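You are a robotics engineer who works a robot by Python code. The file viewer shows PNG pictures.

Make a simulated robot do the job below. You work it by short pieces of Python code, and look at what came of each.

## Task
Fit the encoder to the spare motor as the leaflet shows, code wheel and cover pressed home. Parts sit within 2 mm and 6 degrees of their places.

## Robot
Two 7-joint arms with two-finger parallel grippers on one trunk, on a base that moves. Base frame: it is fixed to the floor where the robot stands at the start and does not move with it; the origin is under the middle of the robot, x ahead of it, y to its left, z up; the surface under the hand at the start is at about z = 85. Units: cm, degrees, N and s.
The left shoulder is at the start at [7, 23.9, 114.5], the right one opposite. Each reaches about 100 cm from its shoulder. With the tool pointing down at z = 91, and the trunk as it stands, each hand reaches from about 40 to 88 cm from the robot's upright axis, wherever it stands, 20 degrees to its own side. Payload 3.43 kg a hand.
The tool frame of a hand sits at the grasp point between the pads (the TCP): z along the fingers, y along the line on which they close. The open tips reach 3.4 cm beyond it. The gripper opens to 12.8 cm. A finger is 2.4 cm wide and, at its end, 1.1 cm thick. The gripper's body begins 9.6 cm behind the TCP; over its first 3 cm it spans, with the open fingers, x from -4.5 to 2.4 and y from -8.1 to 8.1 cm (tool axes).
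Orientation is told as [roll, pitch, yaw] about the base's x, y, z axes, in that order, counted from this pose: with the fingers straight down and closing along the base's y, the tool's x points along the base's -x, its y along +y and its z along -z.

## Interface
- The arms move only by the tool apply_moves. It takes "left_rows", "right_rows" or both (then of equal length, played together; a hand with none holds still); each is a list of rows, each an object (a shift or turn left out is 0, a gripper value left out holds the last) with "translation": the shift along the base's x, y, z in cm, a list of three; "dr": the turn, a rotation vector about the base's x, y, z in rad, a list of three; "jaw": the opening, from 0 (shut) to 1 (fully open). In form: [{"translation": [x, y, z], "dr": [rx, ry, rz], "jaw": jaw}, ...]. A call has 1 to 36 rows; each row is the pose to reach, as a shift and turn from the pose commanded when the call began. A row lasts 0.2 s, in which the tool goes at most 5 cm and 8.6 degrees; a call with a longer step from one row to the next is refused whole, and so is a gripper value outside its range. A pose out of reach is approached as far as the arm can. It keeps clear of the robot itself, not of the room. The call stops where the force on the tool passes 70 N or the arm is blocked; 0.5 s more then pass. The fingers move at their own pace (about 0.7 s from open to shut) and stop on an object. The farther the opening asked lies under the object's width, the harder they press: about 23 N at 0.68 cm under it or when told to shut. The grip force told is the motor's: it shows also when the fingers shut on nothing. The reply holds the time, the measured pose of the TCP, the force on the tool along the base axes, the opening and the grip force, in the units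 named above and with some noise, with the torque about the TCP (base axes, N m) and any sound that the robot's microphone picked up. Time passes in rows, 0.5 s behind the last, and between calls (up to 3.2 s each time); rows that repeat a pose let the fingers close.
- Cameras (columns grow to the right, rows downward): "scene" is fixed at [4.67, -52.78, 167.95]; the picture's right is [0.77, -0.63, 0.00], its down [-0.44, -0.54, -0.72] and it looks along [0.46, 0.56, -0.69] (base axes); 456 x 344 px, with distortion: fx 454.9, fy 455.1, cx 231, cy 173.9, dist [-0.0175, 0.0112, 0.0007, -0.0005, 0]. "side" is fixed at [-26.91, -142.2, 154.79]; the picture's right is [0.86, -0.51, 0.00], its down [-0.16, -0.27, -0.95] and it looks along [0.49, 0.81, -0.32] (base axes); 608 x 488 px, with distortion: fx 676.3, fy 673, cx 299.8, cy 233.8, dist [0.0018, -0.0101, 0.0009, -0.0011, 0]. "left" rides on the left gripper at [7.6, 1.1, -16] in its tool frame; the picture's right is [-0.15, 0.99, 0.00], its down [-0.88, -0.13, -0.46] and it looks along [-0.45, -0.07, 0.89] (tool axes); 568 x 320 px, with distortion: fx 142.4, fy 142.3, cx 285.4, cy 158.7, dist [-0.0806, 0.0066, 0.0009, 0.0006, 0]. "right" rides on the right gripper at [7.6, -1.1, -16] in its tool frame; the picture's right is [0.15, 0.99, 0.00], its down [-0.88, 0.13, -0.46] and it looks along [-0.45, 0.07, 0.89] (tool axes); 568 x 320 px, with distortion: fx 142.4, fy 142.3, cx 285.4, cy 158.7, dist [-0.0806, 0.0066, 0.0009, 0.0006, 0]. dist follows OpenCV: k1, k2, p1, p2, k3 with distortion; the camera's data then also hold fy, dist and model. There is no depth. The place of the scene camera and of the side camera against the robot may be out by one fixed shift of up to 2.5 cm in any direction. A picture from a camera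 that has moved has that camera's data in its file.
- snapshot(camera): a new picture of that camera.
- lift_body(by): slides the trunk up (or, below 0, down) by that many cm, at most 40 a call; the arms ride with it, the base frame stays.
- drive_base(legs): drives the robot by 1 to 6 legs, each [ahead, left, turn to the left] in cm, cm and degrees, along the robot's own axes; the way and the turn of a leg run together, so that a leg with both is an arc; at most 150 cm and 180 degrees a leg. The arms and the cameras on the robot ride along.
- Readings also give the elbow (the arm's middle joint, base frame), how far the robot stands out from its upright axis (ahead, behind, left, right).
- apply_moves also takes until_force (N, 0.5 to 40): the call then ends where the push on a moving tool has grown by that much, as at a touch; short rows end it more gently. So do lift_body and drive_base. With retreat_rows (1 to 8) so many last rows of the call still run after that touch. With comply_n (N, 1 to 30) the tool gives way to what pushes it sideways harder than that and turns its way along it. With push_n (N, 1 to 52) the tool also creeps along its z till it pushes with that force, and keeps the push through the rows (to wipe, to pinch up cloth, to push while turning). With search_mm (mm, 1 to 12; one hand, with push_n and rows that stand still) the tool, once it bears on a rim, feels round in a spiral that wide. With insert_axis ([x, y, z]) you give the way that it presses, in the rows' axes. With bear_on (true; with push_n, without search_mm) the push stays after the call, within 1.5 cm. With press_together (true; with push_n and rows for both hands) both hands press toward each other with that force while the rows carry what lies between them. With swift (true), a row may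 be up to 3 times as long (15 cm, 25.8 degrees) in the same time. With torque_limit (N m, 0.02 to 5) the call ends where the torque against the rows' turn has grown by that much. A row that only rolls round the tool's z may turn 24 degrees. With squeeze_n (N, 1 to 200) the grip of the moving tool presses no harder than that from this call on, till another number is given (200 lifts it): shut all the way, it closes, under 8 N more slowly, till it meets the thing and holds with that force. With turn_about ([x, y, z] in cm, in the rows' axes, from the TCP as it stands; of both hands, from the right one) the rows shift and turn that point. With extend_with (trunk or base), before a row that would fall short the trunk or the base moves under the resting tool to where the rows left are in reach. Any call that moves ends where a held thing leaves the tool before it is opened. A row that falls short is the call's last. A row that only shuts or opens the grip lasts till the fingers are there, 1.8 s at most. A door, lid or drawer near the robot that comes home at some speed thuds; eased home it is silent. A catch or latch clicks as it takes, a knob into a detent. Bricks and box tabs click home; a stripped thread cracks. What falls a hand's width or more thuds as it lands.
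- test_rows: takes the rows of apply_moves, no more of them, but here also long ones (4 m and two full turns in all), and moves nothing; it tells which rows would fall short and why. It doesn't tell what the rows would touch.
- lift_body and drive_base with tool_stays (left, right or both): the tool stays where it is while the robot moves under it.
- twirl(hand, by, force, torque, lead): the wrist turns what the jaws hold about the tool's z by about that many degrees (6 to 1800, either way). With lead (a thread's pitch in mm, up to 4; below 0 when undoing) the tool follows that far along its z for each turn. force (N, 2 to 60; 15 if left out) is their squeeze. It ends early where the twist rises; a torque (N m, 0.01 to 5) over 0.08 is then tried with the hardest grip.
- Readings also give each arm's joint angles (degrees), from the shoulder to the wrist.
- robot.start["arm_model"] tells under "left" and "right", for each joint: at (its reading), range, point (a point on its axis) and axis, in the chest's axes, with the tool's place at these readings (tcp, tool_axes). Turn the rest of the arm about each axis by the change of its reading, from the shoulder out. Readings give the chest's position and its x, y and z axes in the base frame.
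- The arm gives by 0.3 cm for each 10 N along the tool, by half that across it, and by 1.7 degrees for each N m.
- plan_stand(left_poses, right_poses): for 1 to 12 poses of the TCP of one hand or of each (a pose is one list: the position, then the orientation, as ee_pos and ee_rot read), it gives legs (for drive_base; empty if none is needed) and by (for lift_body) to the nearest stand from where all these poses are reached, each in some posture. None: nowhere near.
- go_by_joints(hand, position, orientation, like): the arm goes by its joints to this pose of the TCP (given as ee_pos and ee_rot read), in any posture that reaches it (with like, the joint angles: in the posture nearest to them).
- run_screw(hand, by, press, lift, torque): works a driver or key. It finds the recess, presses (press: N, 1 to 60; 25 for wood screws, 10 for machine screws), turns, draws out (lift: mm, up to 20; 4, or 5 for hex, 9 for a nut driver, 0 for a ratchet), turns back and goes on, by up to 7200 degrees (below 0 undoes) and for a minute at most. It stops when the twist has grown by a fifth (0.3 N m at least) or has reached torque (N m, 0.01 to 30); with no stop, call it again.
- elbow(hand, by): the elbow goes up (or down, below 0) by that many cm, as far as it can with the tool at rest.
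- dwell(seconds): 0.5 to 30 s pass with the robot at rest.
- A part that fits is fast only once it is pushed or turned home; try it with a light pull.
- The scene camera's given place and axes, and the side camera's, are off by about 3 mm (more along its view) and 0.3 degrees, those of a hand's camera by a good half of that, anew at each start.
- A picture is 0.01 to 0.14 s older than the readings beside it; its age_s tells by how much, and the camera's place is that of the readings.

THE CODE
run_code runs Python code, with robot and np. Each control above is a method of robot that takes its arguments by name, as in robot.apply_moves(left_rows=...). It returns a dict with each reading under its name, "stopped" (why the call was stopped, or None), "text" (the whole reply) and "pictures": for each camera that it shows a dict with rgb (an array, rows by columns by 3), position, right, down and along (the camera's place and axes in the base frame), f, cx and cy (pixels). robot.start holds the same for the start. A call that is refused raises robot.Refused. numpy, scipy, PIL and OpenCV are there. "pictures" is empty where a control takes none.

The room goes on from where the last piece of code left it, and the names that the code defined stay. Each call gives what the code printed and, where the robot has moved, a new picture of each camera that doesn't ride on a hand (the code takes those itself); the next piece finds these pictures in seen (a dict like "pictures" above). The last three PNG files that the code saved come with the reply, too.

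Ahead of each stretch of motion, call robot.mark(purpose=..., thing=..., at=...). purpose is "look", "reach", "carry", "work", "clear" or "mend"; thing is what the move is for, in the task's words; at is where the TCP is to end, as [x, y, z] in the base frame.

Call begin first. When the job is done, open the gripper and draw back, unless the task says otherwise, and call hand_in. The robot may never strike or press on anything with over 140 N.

Request:
begin()

```text
The code runs in /workdir/runs/start0.
clock: 0.0
left_ee_pos: [55.1, 11.01, 122.22]
left_ee_rot: [0.2, 0.1, 0.0]
left_ft_force: [-0.9, 0.3, 0.6]
left_ft_torque: [0.0, -0.02, 0.03]
left_finger_gap: 12.8
left_grip_force: 0.1
left_joint angles: [117.5, 25.9, -80.6, 91.1, 116.4, -109.6, 71.9]
left_elbow: [41.89, 39.9, 133.57]
right_ee_pos: [45.64, -25.41, 121.54]
right_ee_rot: [0.0, 0.1, -0.1]
right_ft_force: [-0.2, 0.7, -0.2]
right_ft_torque: [-0.01, -0.02, -0.02]
right_finger_gap: 12.81
right_grip_force: 0.1
right_joint angles: [116.9, 47.2, -73.1, 111.3, -56.9, 115.1, -105.5]
right_elbow: [34.59, -53.27, 129.54]
trunk travel left (down, up): [-62.5, 31.5]
robot x, y, heading: [-0.42, 0.23, -0.0]
stands out: [60.2, 29.9, 47.3, 61.2]
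chest position: [0.48, -0.12, 114.34]
chest axes: [[1.0, 0.0, -0.0039], [0.0, 1.0, 0.0006], [0.0039, -0.0006, 1.0]]
at 0 s; pictures: scene, side
```

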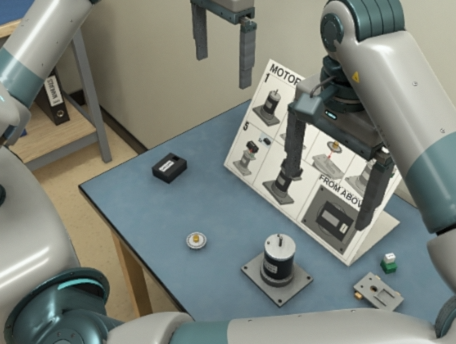

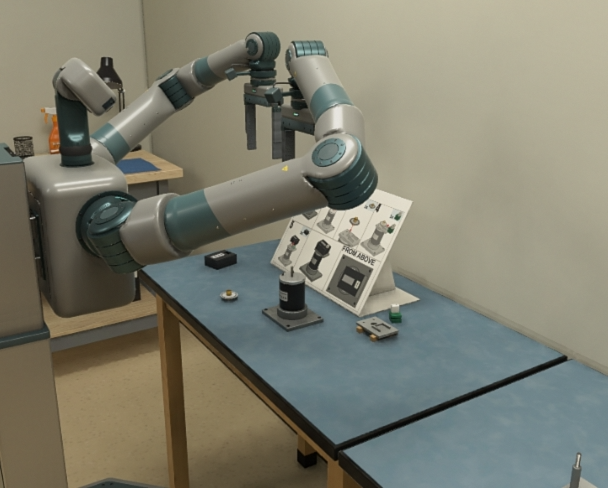

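```python
from PIL import Image
import cv2
print(robot.start.keys())
def save(p,name,s=1,box=None):
    im=Image.fromarray(np.asarray(p['rgb']).astype(np.uint8))
    if box: im=im.crop(box)
    if s!=1: im=im.resize((int(im.width*s),int(im.height*s)),Image.LANCZOS)
    im.save(name)
P={}
for c in ['left','right','scene','side']:
    r=robot.snapshot(camera=c)
    P[c]=r['pictures'][c]
    print(c,{k:v for k,v in P[c].items() if k!='rgb'})
save(P['left'],'l.png',2.5);save(P['right'],'r.png',2.5);save(P['scene'],'s.png',3)
print(robot.start['arm_model'])
```

```text
dict_keys(['stopped', 'text', 'clock', 'left_ee_pos', 'left_ee_rot', 'left_ft_force', 'left_ft_torque', 'left_finger_gap', 'left_grip_force', 'left_joint angles', 'left_elbow', 'right_ee_pos', 'right_ee_rot', 'right_ft_force', 'right_ft_torque', 'right_finger_gap', 'right_grip_force', 'right_joint angles', 'right_elbow', 'trunk travel left (down, up)', 'robot x, y, heading', 'stands out', 'chest position', 'chest axes', 'pictures', 'arm_model'])
left {'position': array([ 47.6 ,  12.05, 138.26]), 'right': array([1.473e-01, 9.891e-01, 9.000e-04]), 'down': array([ 0.88  , -0.1314,  0.4563]), 'along': array([ 0.4515, -0.0664, -0.8898]), 'f': 142.4, 'cx': 285.4, 'cy': 158.7, 'fy': 142.3, 'dist': array([-0.0806,  0.0066,  0.0009,  0.0006,  0.    ]), 'model': 'radial', 'age_s': 0.124}
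right {'position': array([ 38.11, -26.58, 137.69]), 'right': array([-0.145 ,  0.9894,  0.0013]), 'down': array([0.8811, 0.1285, 0.4552]), 'along': array([ 0.4502,  0.0671, -0.8904]), 'f': 142.4, 'cx': 285.4, 'cy': 158.7, 'fy': 142.3, 'dist': array([-0.0806,  0.0066,  0.0009,  0.0006,  0.    ]), 'model': 'radial', 'age_s': 0.108}
scene {'position': array([  4.67, -52.78, 167.95]), 'right': array([ 0.7736, -0.6337,  0.    ]), 'down': array([-0.4399, -0.5371, -0.7198]), 'along': array([ 0.4561,  0.5568, -0.6942]), 'f': 454.9, 'cx': 231.0, 'cy': 173.9, 'fy': 455.1, 'dist': array([-0.0175,  0.0112,  0.0007, -0.0005,  0.    ]), 'model': 'radial', 'age_s': 0.109}
side {'position': array([ -26.91, -142.2 ,  154.79]), 'right': array([ 0.8577, -0.5142,  0.    ]), 'down': array([-0.1634, -0.2726, -0.9481]), 'along': array([ 0.4875,  0.8132, -0.3179]), 'f': 676.3, 'cx': 299.8, 'cy': 233.8, 'fy': 673.0, 'dist': array([ 0.0018, -0.0101,  0.0009, -0.0011,  0.    ]), 'model': 'radial', 'age_s': 0.142}
{'left': {'at': [117.5, 25.94, -80.56, 91.12, 116.45, -109.63, 71.92], 'range': [[-66.0, 170.0], [-23.0, 147.0], [-147.0, 147.0], [2.0, 144.0], [-164.0, 164.0], [-115.0, 115.0], [-172.0, 172.0]], 'point': [[6.55, 16.4, 0.05], [6.55, 24.02, 0.05], [16.78, 29.64, 5.42], [41.65, 39.87, 19.09], [47.39, 31.6, 24.12], [54.02, 11.11, 31.87], [54.06, 11.11, 26.37]], 'axis': [[0.0, -1.0, 0.0006], [-0.4653, 0.0006, 0.8852], [-0.796, -0.4377, -0.4181], [0.5225, -0.1481, -0.8397], [-0.29, 0.8952, -0.3384], [-0.9506, -0.3104, -0.0064], [-0.0069, 0.0005, 1.0]], 'slides': [False, False, False, False, False, False, False], 'tcp': [54.19, 11.1, 8.27], 'tool_axes': [[-1.0, 0.0, -0.0069], [0.0, 1.0, -0.0005], [0.0069, -0.0005, -1.0]]}, 'right': {'at': [116.9, 47.18, -73.12, 111.31, -56.94, 115.12, -105.47],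 'range': [[-66.0, 170.0], [-23.0, 147.0], [-147.0, 147.0], [2.0, 144.0], [-164.0, 164.0], [-115.0, 115.0], [-172.0, 172.0]], 'point': [[6.55, -16.26, 0.07], [6.55, -23.87, 0.08], [14.32, -33.29, 4.07], [34.07, -53.16, 15.26], [39.07, -45.22, 21.48], [44.53, -25.24, 31.22], [44.57, -25.24, 25.72]], 'axis': [[0.0, -1.0, 0.0006], [0.456, -0.0006, -0.89], [0.605, -0.7332, 0.3104], [-0.6259, -0.1969, 0.7546], [0.2387, 0.8728, 0.4257], [-0.9637, 0.2668, -0.0068], [0.0069, -0.0005, -1.0]], 'slides': [False, False, False, False, False, False, False], 'tcp': [44.69, -25.25, 7.62], 'tool_axes': [[-1.0, 0.0001, -0.0069], [0.0001, 1.0, -0.0005], [0.0069, -0.0005, -1.0]]}}
at 0 s; pictures: l.png, r.png, s.png
```

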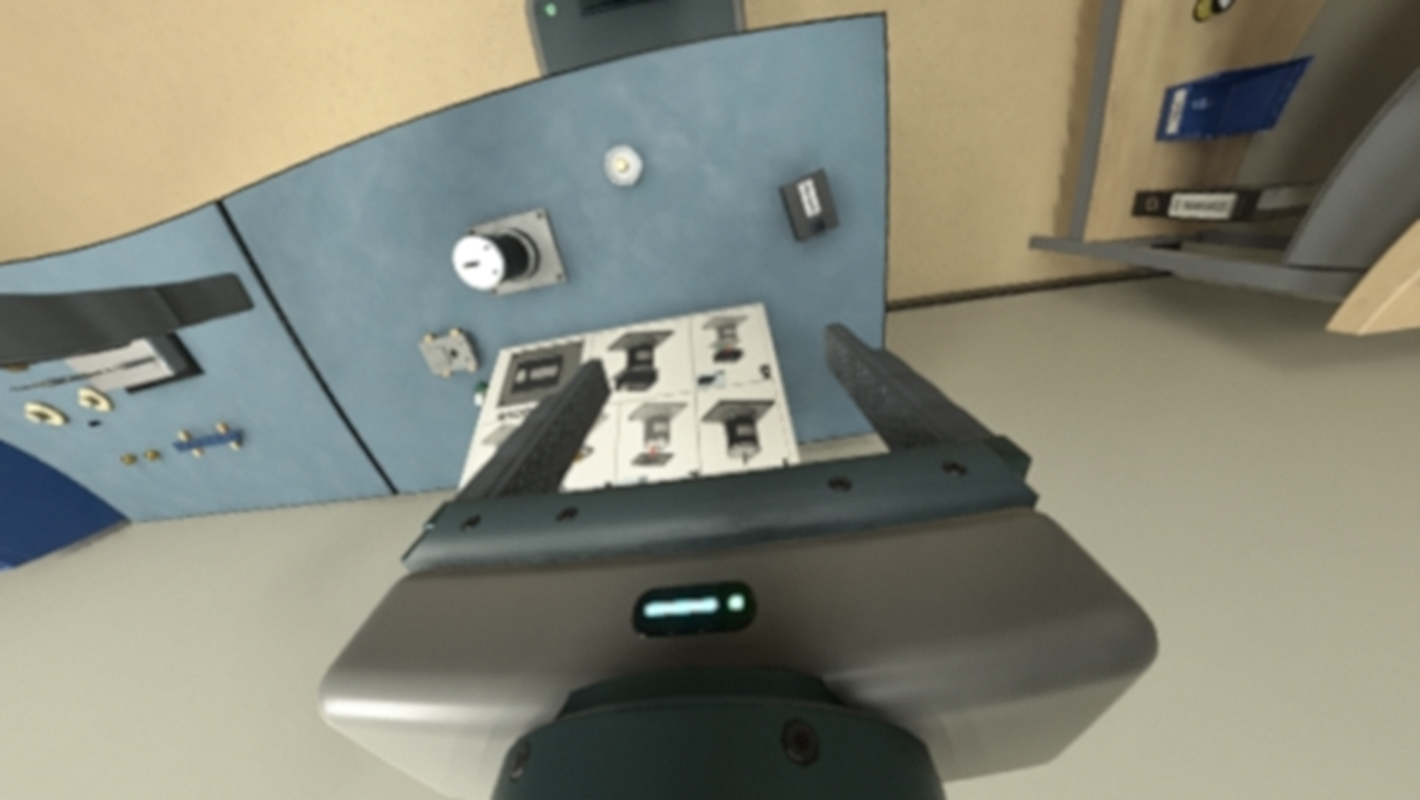

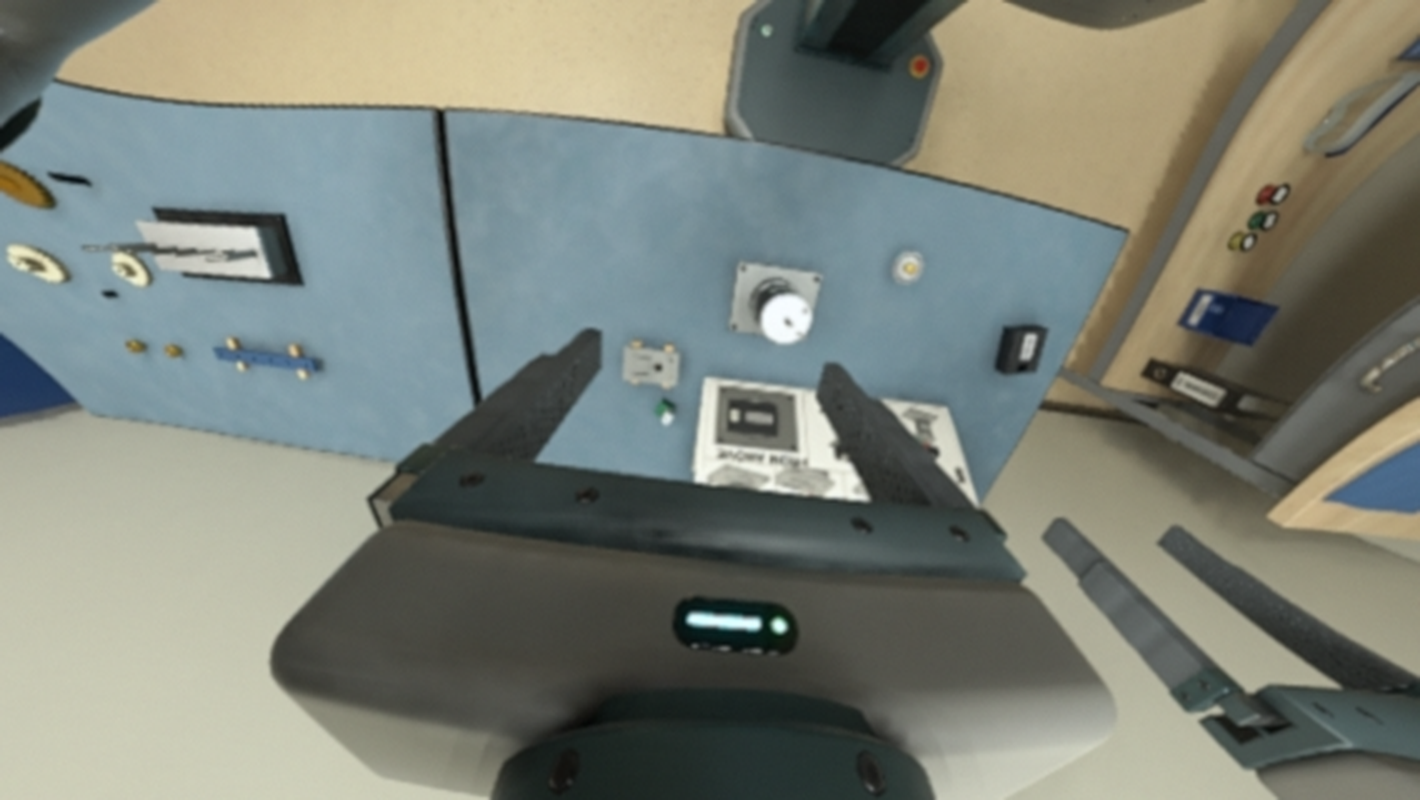

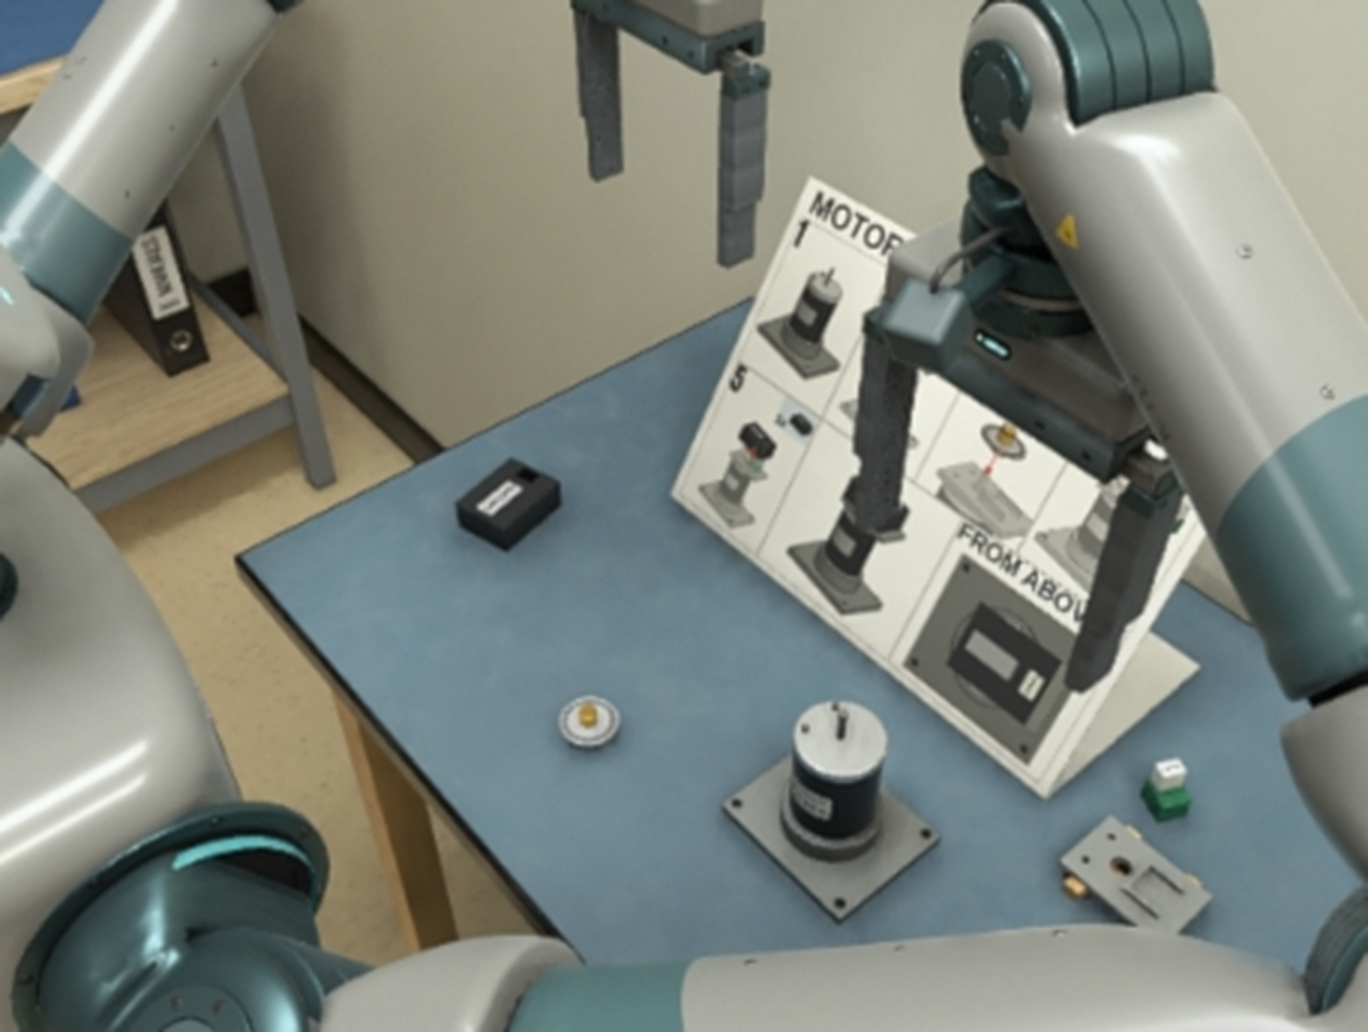

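```python
def snap(c,n=8):
    ims=[];ps=[]
    for i in range(n):
        p=robot.snapshot(camera=c)['pictures'][c]; ims.append(p['rgb'].astype(np.float32)); ps.append(p)
    q=dict(p); q['rgb']=np.mean(ims,0)
    for k in ['position','right','down','along']: q[k]=np.mean([x[k] for x in ps],0)
    return q
def K(p): return np.array([[p['f'],0,p['cx']],[0,p['fy'],p['cy']],[0,0,1.]])
def RR(p):
    R=np.array([p['right'],p['down'],p['along']],float); u,s,vt=np.linalg.svd(R); return u@vt
def proj(p,X):
    X=np.asarray(X,float); sh=X.shape[:-1]
    c=(X.reshape(-1,3)-p['position'])@RR(p).T
    x=c[:,0]/c[:,2];y=c[:,1]/c[:,2];k1,k2,p1,p2,k3=p['dist'];r2=x*x+y*y
    f=1+k1*r2+k2*r2*r2+k3*r2**3
    xd=x*f+2*p1*x*y+p2*(r2+2*x*x); yd=y*f+p1*(r2+2*y*y)+2*p2*x*y
    return np.stack([xd*p['f']+p['cx'],yd*p['fy']+p['cy']],-1).reshape(sh+(2,))
def ray(p,uv):
    xd=(uv[0]-p['cx'])/p['f'];yd=(uv[1]-p['cy'])/p['fy'];x,y=xd,yd;k1,k2,p1,p2,k3=p['dist']
    for i in range(60):
        r2=x*x+y*y;f=1+k1*r2+k2*r2*r2+k3*r2**3
        x=(xd-(2*p1*x*y+p2*(r2+2*x*x)))/f; y=(yd-(p1*(r2+2*y*y)+2*p2*x*y))/f
    d=RR(p).T@np.array([x,y,1.]); return d/np.linalg.norm(d)
def onz(p,uv,z):
    d=ray(p,uv); return p['position']+d*(z-p['position'][2])/d[2]
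def tri(*obs):
    A=np.zeros((3,3));b=np.zeros(3)
    for p,uv in obs:
        d=ray(p,uv);M=np.eye(3)-np.outer(d,d);A+=M;b+=M@p['position']
    X=np.linalg.solve(A,b)
    return X,[np.round(proj(p,X)-np.array(uv),2) for p,uv in obs]
def crop(p,box,s,name=None,gam=1.0):
    a=np.clip(p['rgb'],0,255).astype(np.float32)
    x0,y0,x1,y1=box
    a=cv2.resize(a[y0:y1,x0:x1],None,fx=s,fy=s,interpolation=cv2.INTER_CUBIC)
    a=(255*(np.clip(a,0,255)/255)**gam).astype(np.uint8)
    if name: Image.fromarray(a).save(name)
    return a
P={c:snap(c,12) for c in ['left','right','scene','side']}
P0=P
crop(P['side'],(260,175,430,350),7,'a.png')
crop(P['scene'],(215,50,415,275),6,'b.png')
crop(P['left'],(175,110,330,205),9,'c.png')
```

```text
at 0 s; pictures: a.png, b.png, c.png
```

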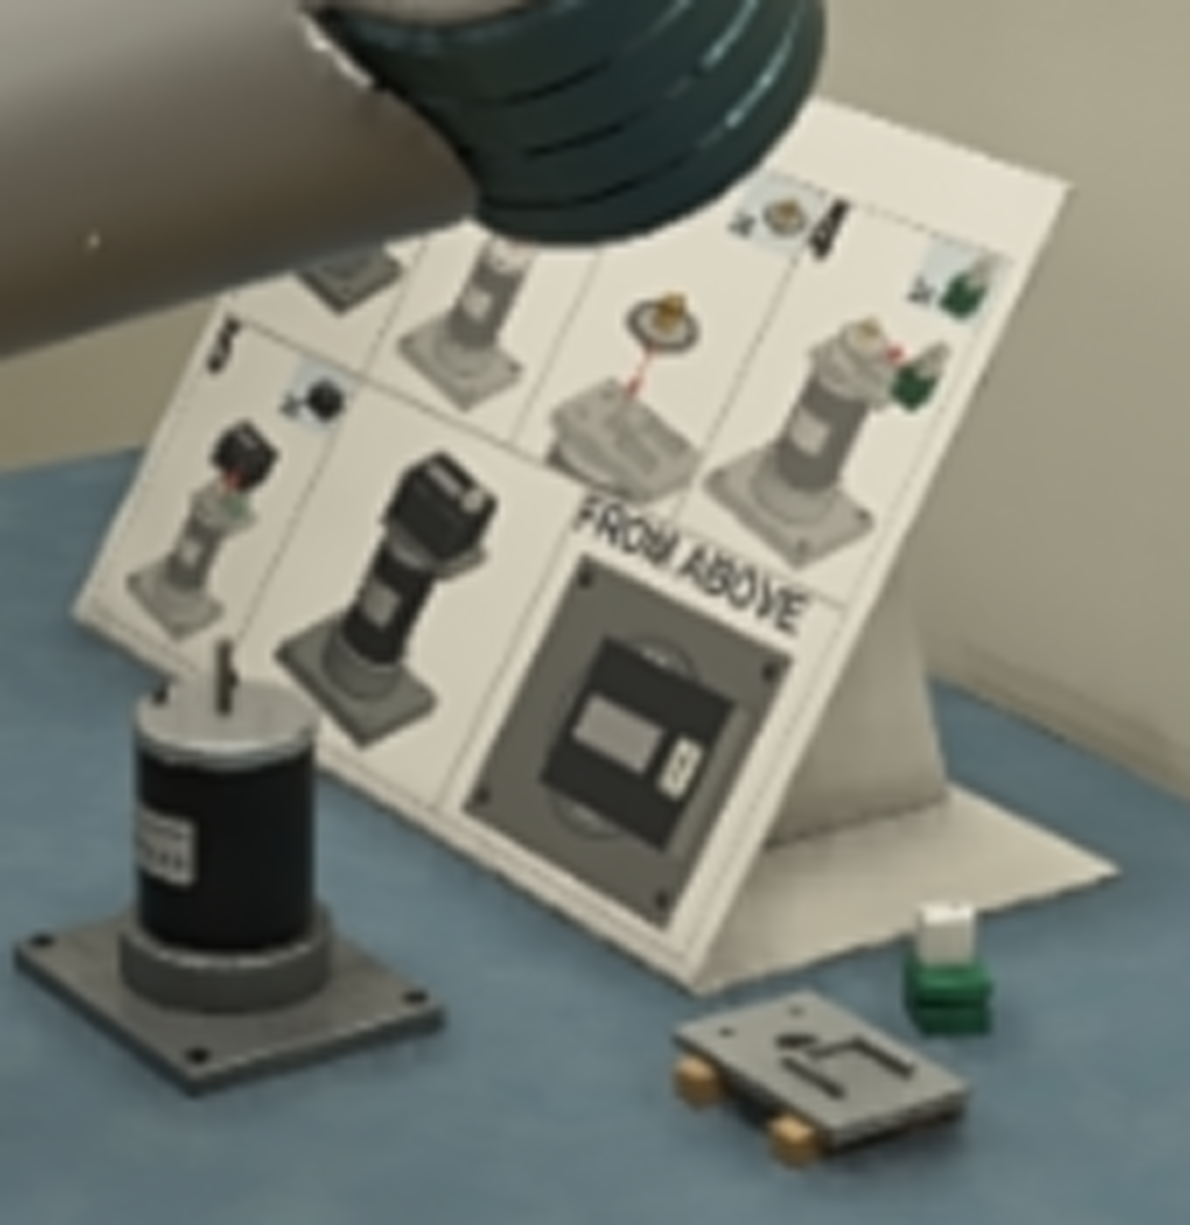

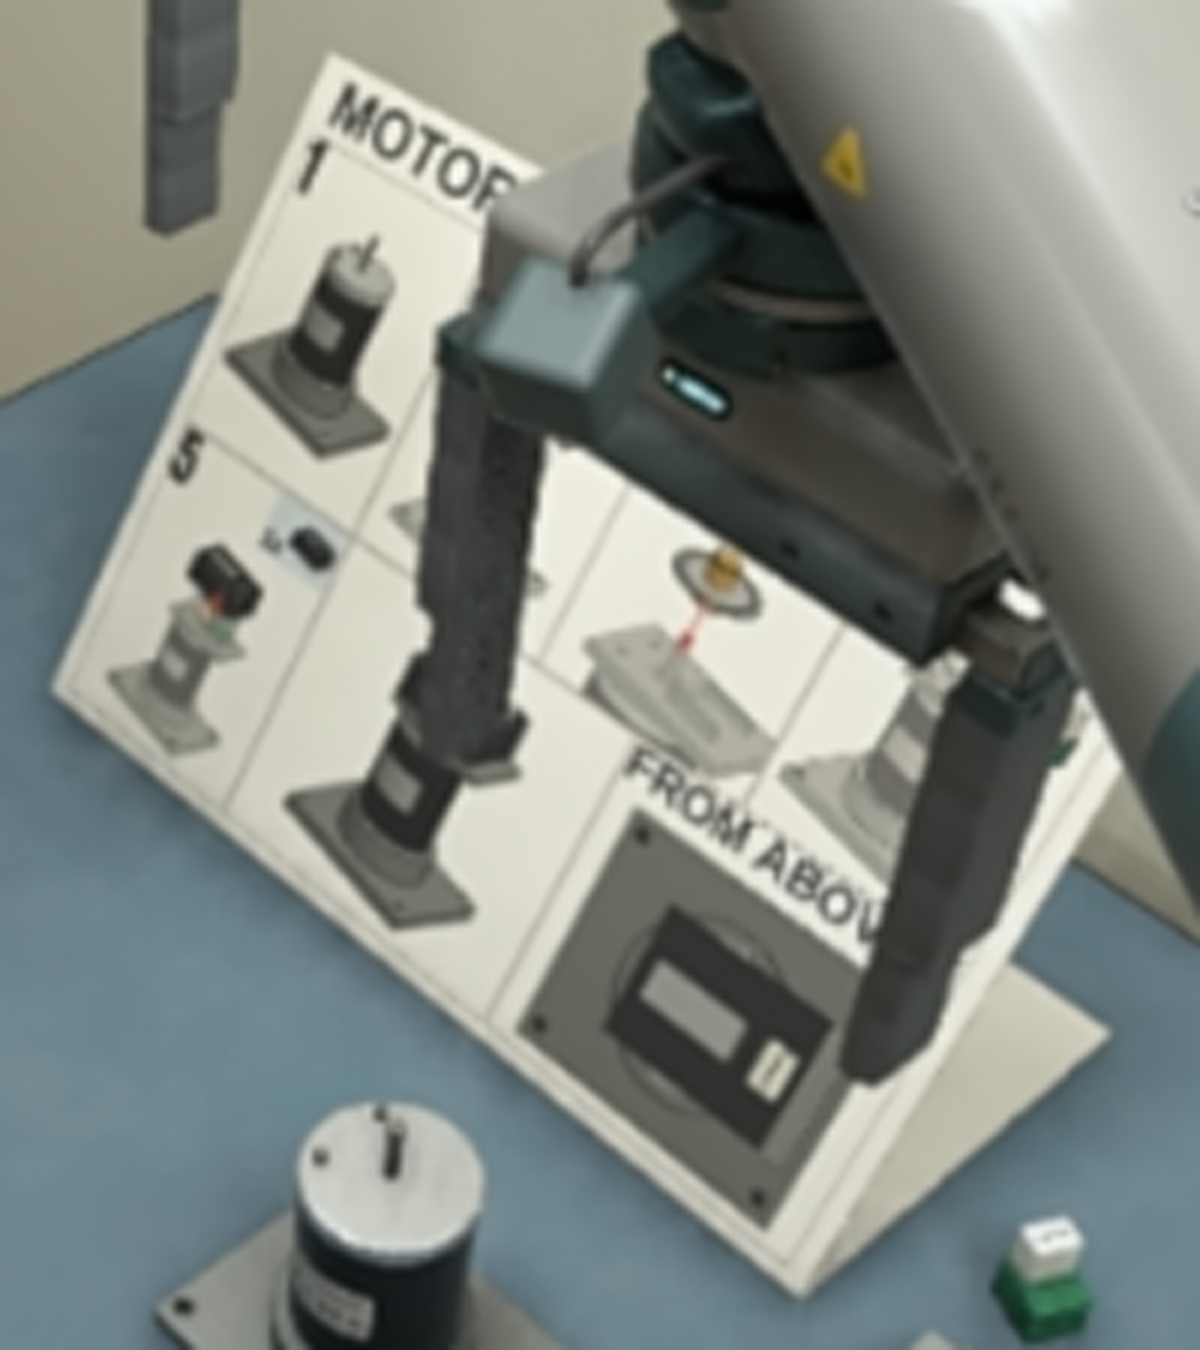

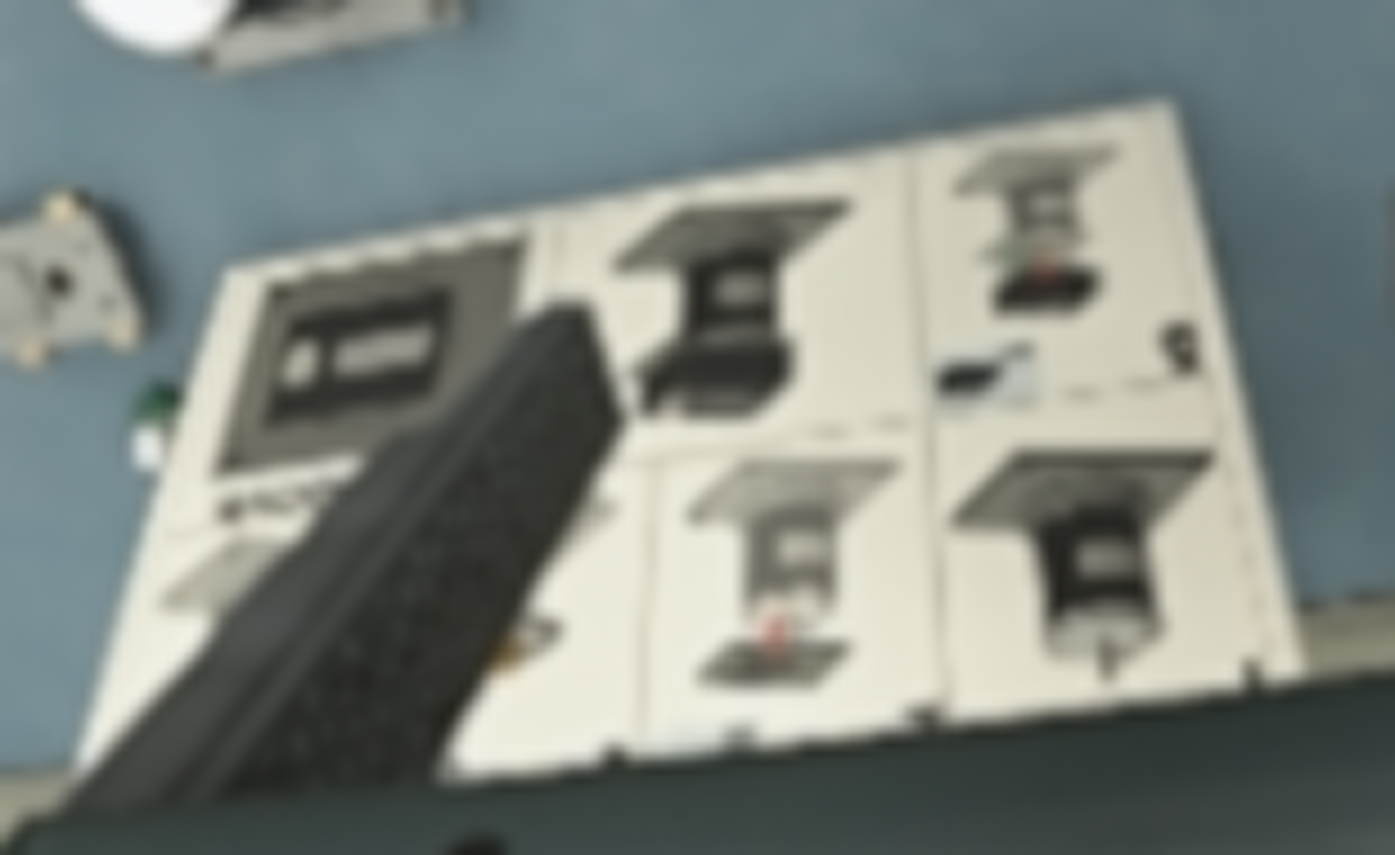

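```python
crop(P['scene'],(340,245,420,320),15,'a.png')
crop(P['scene'],(235,225,320,312),14,'b.png')
a=crop(P['scene'],(145,145,195,190),14,gam=0.6);b=crop(P['scene'],(172,218,222,263),14)
c=crop(P['side'],(196,240,246,275),14,gam=0.6);d=crop(P['side'],(204,278,254,313),14)
Image.fromarray(np.vstack([np.hstack([a,b]),np.hstack([c,d])])).save('c.png')
```

```text
at 0 s; pictures: a.png, b.png, c.png
```

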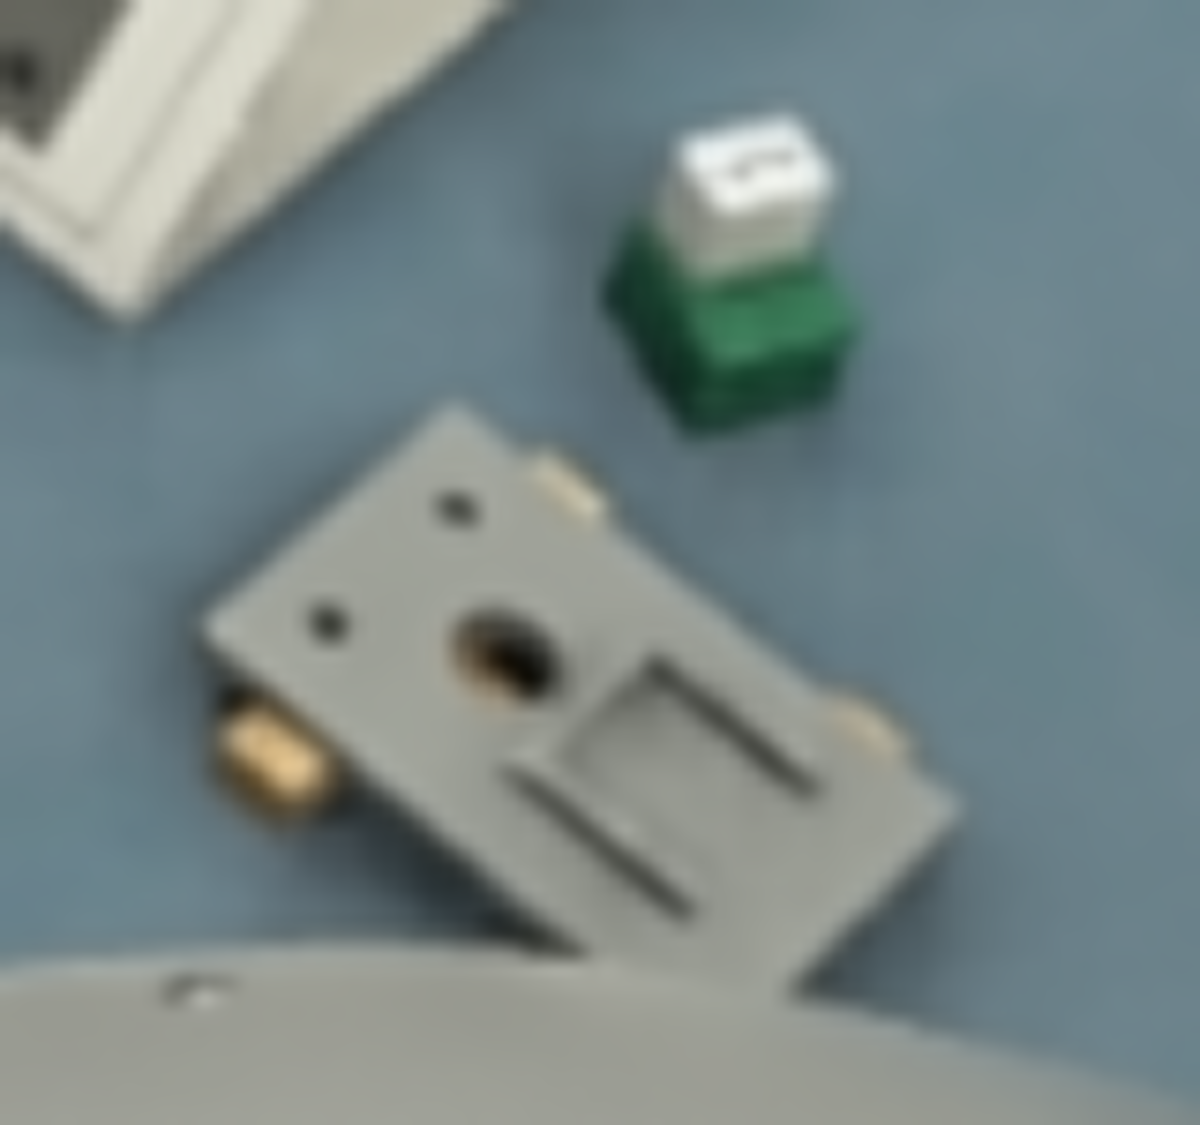

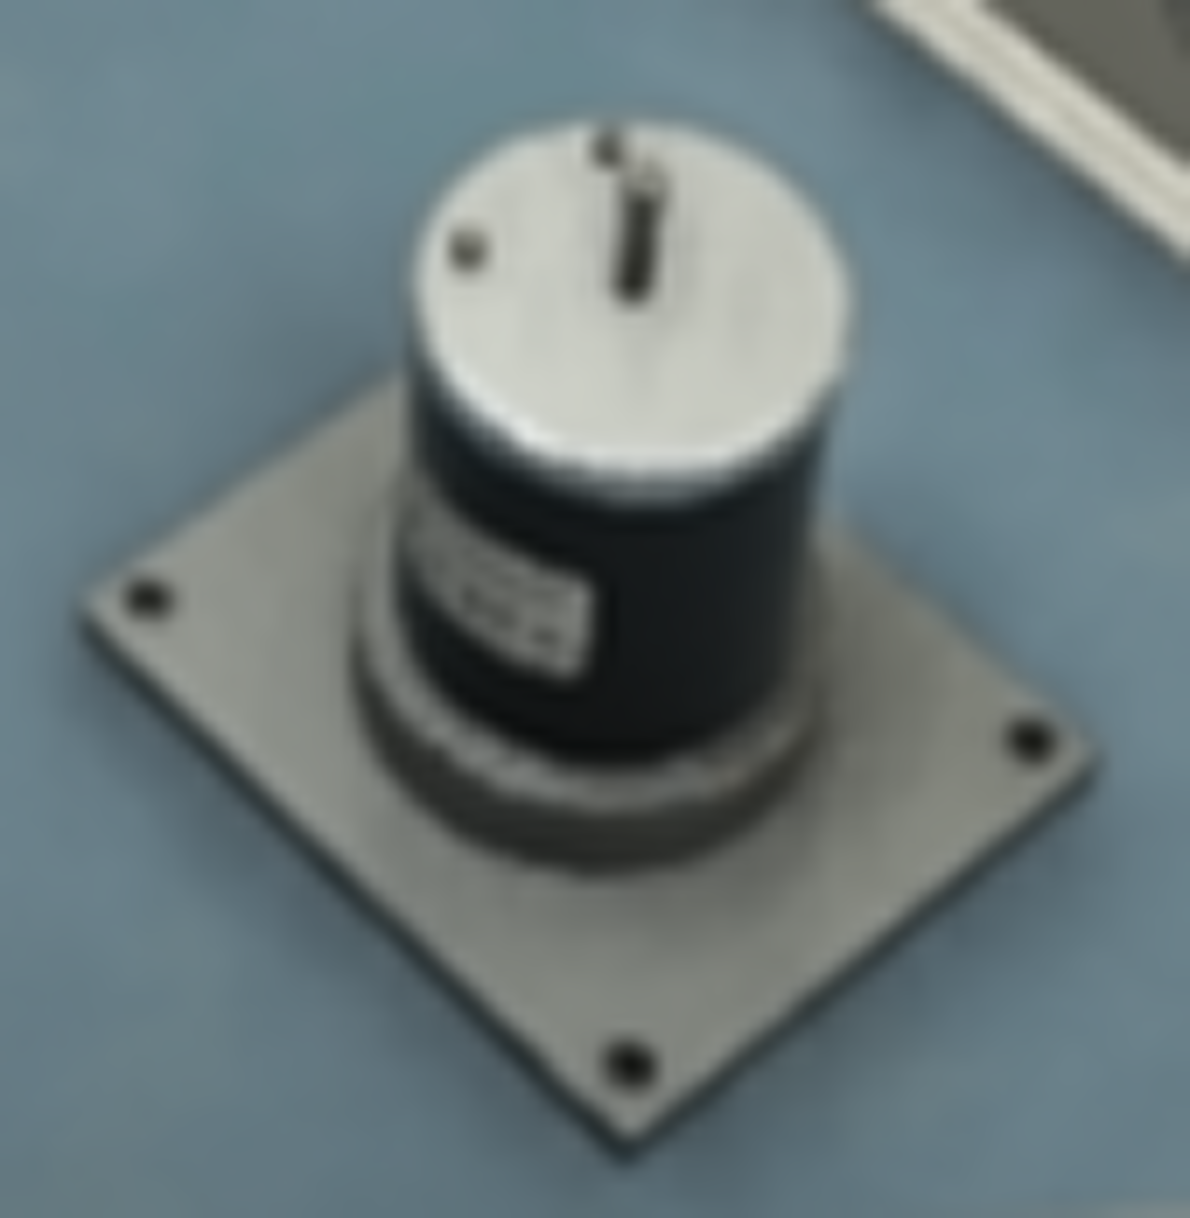

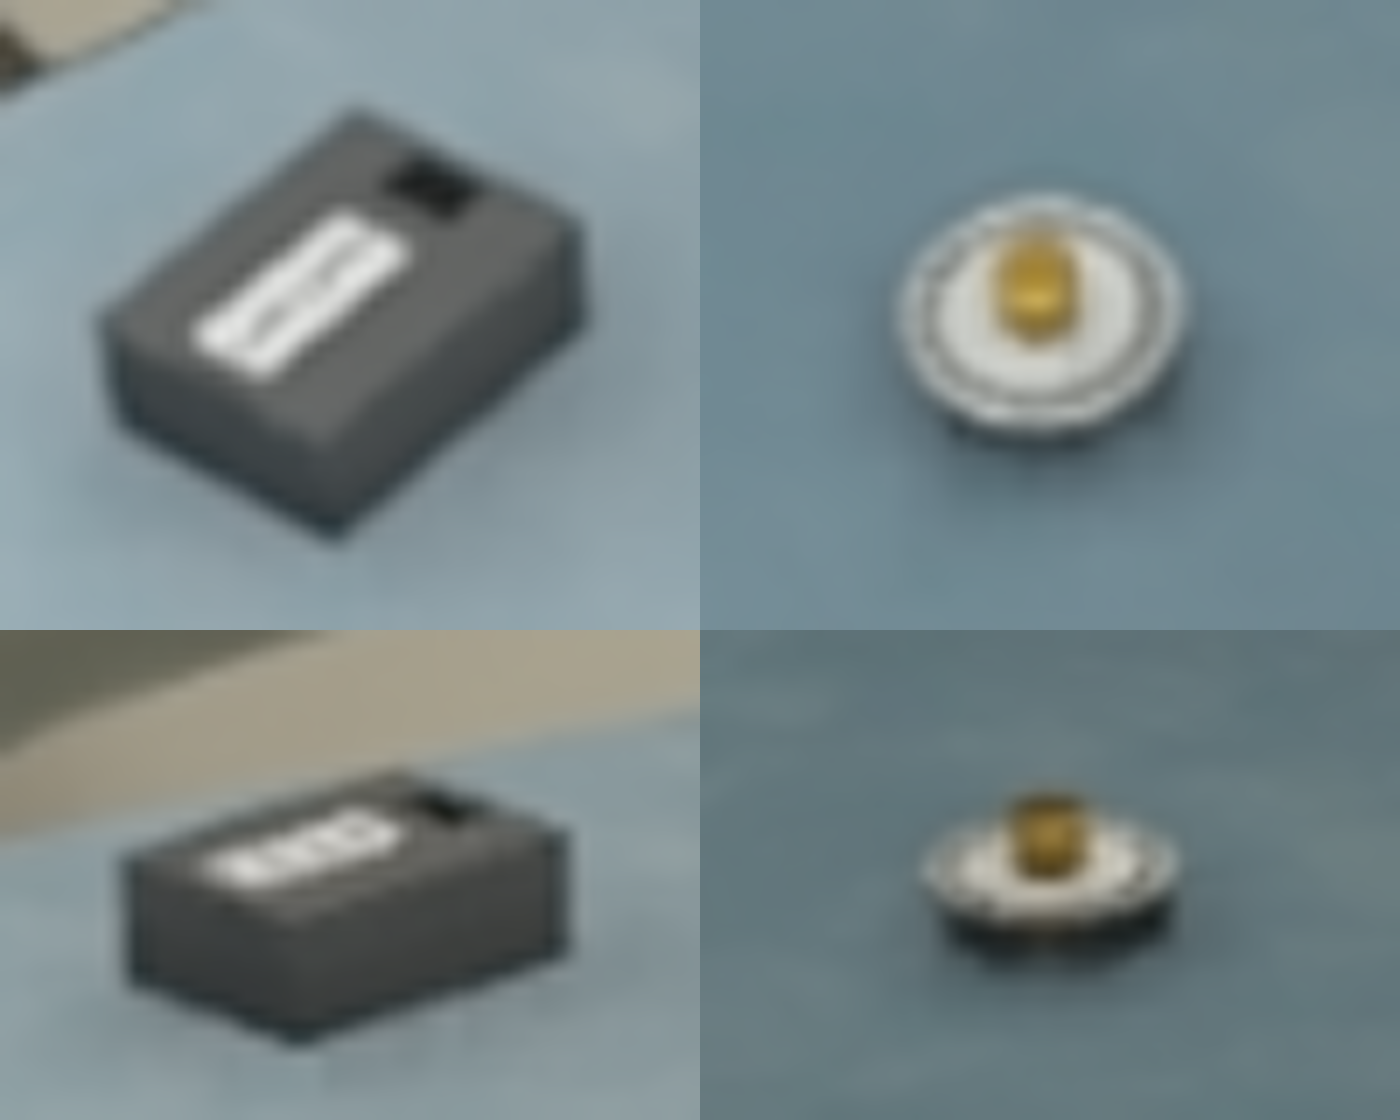

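```python
crop(P['right'],(240,90,380,185),10,'a.png')
crop(P['left'],(160,50,345,170),8,'b.png')
crop(P['side'],(255,260,415,350),9,'c.png')
```

```text
at 0 s; pictures: a.png, b.png, c.png
```

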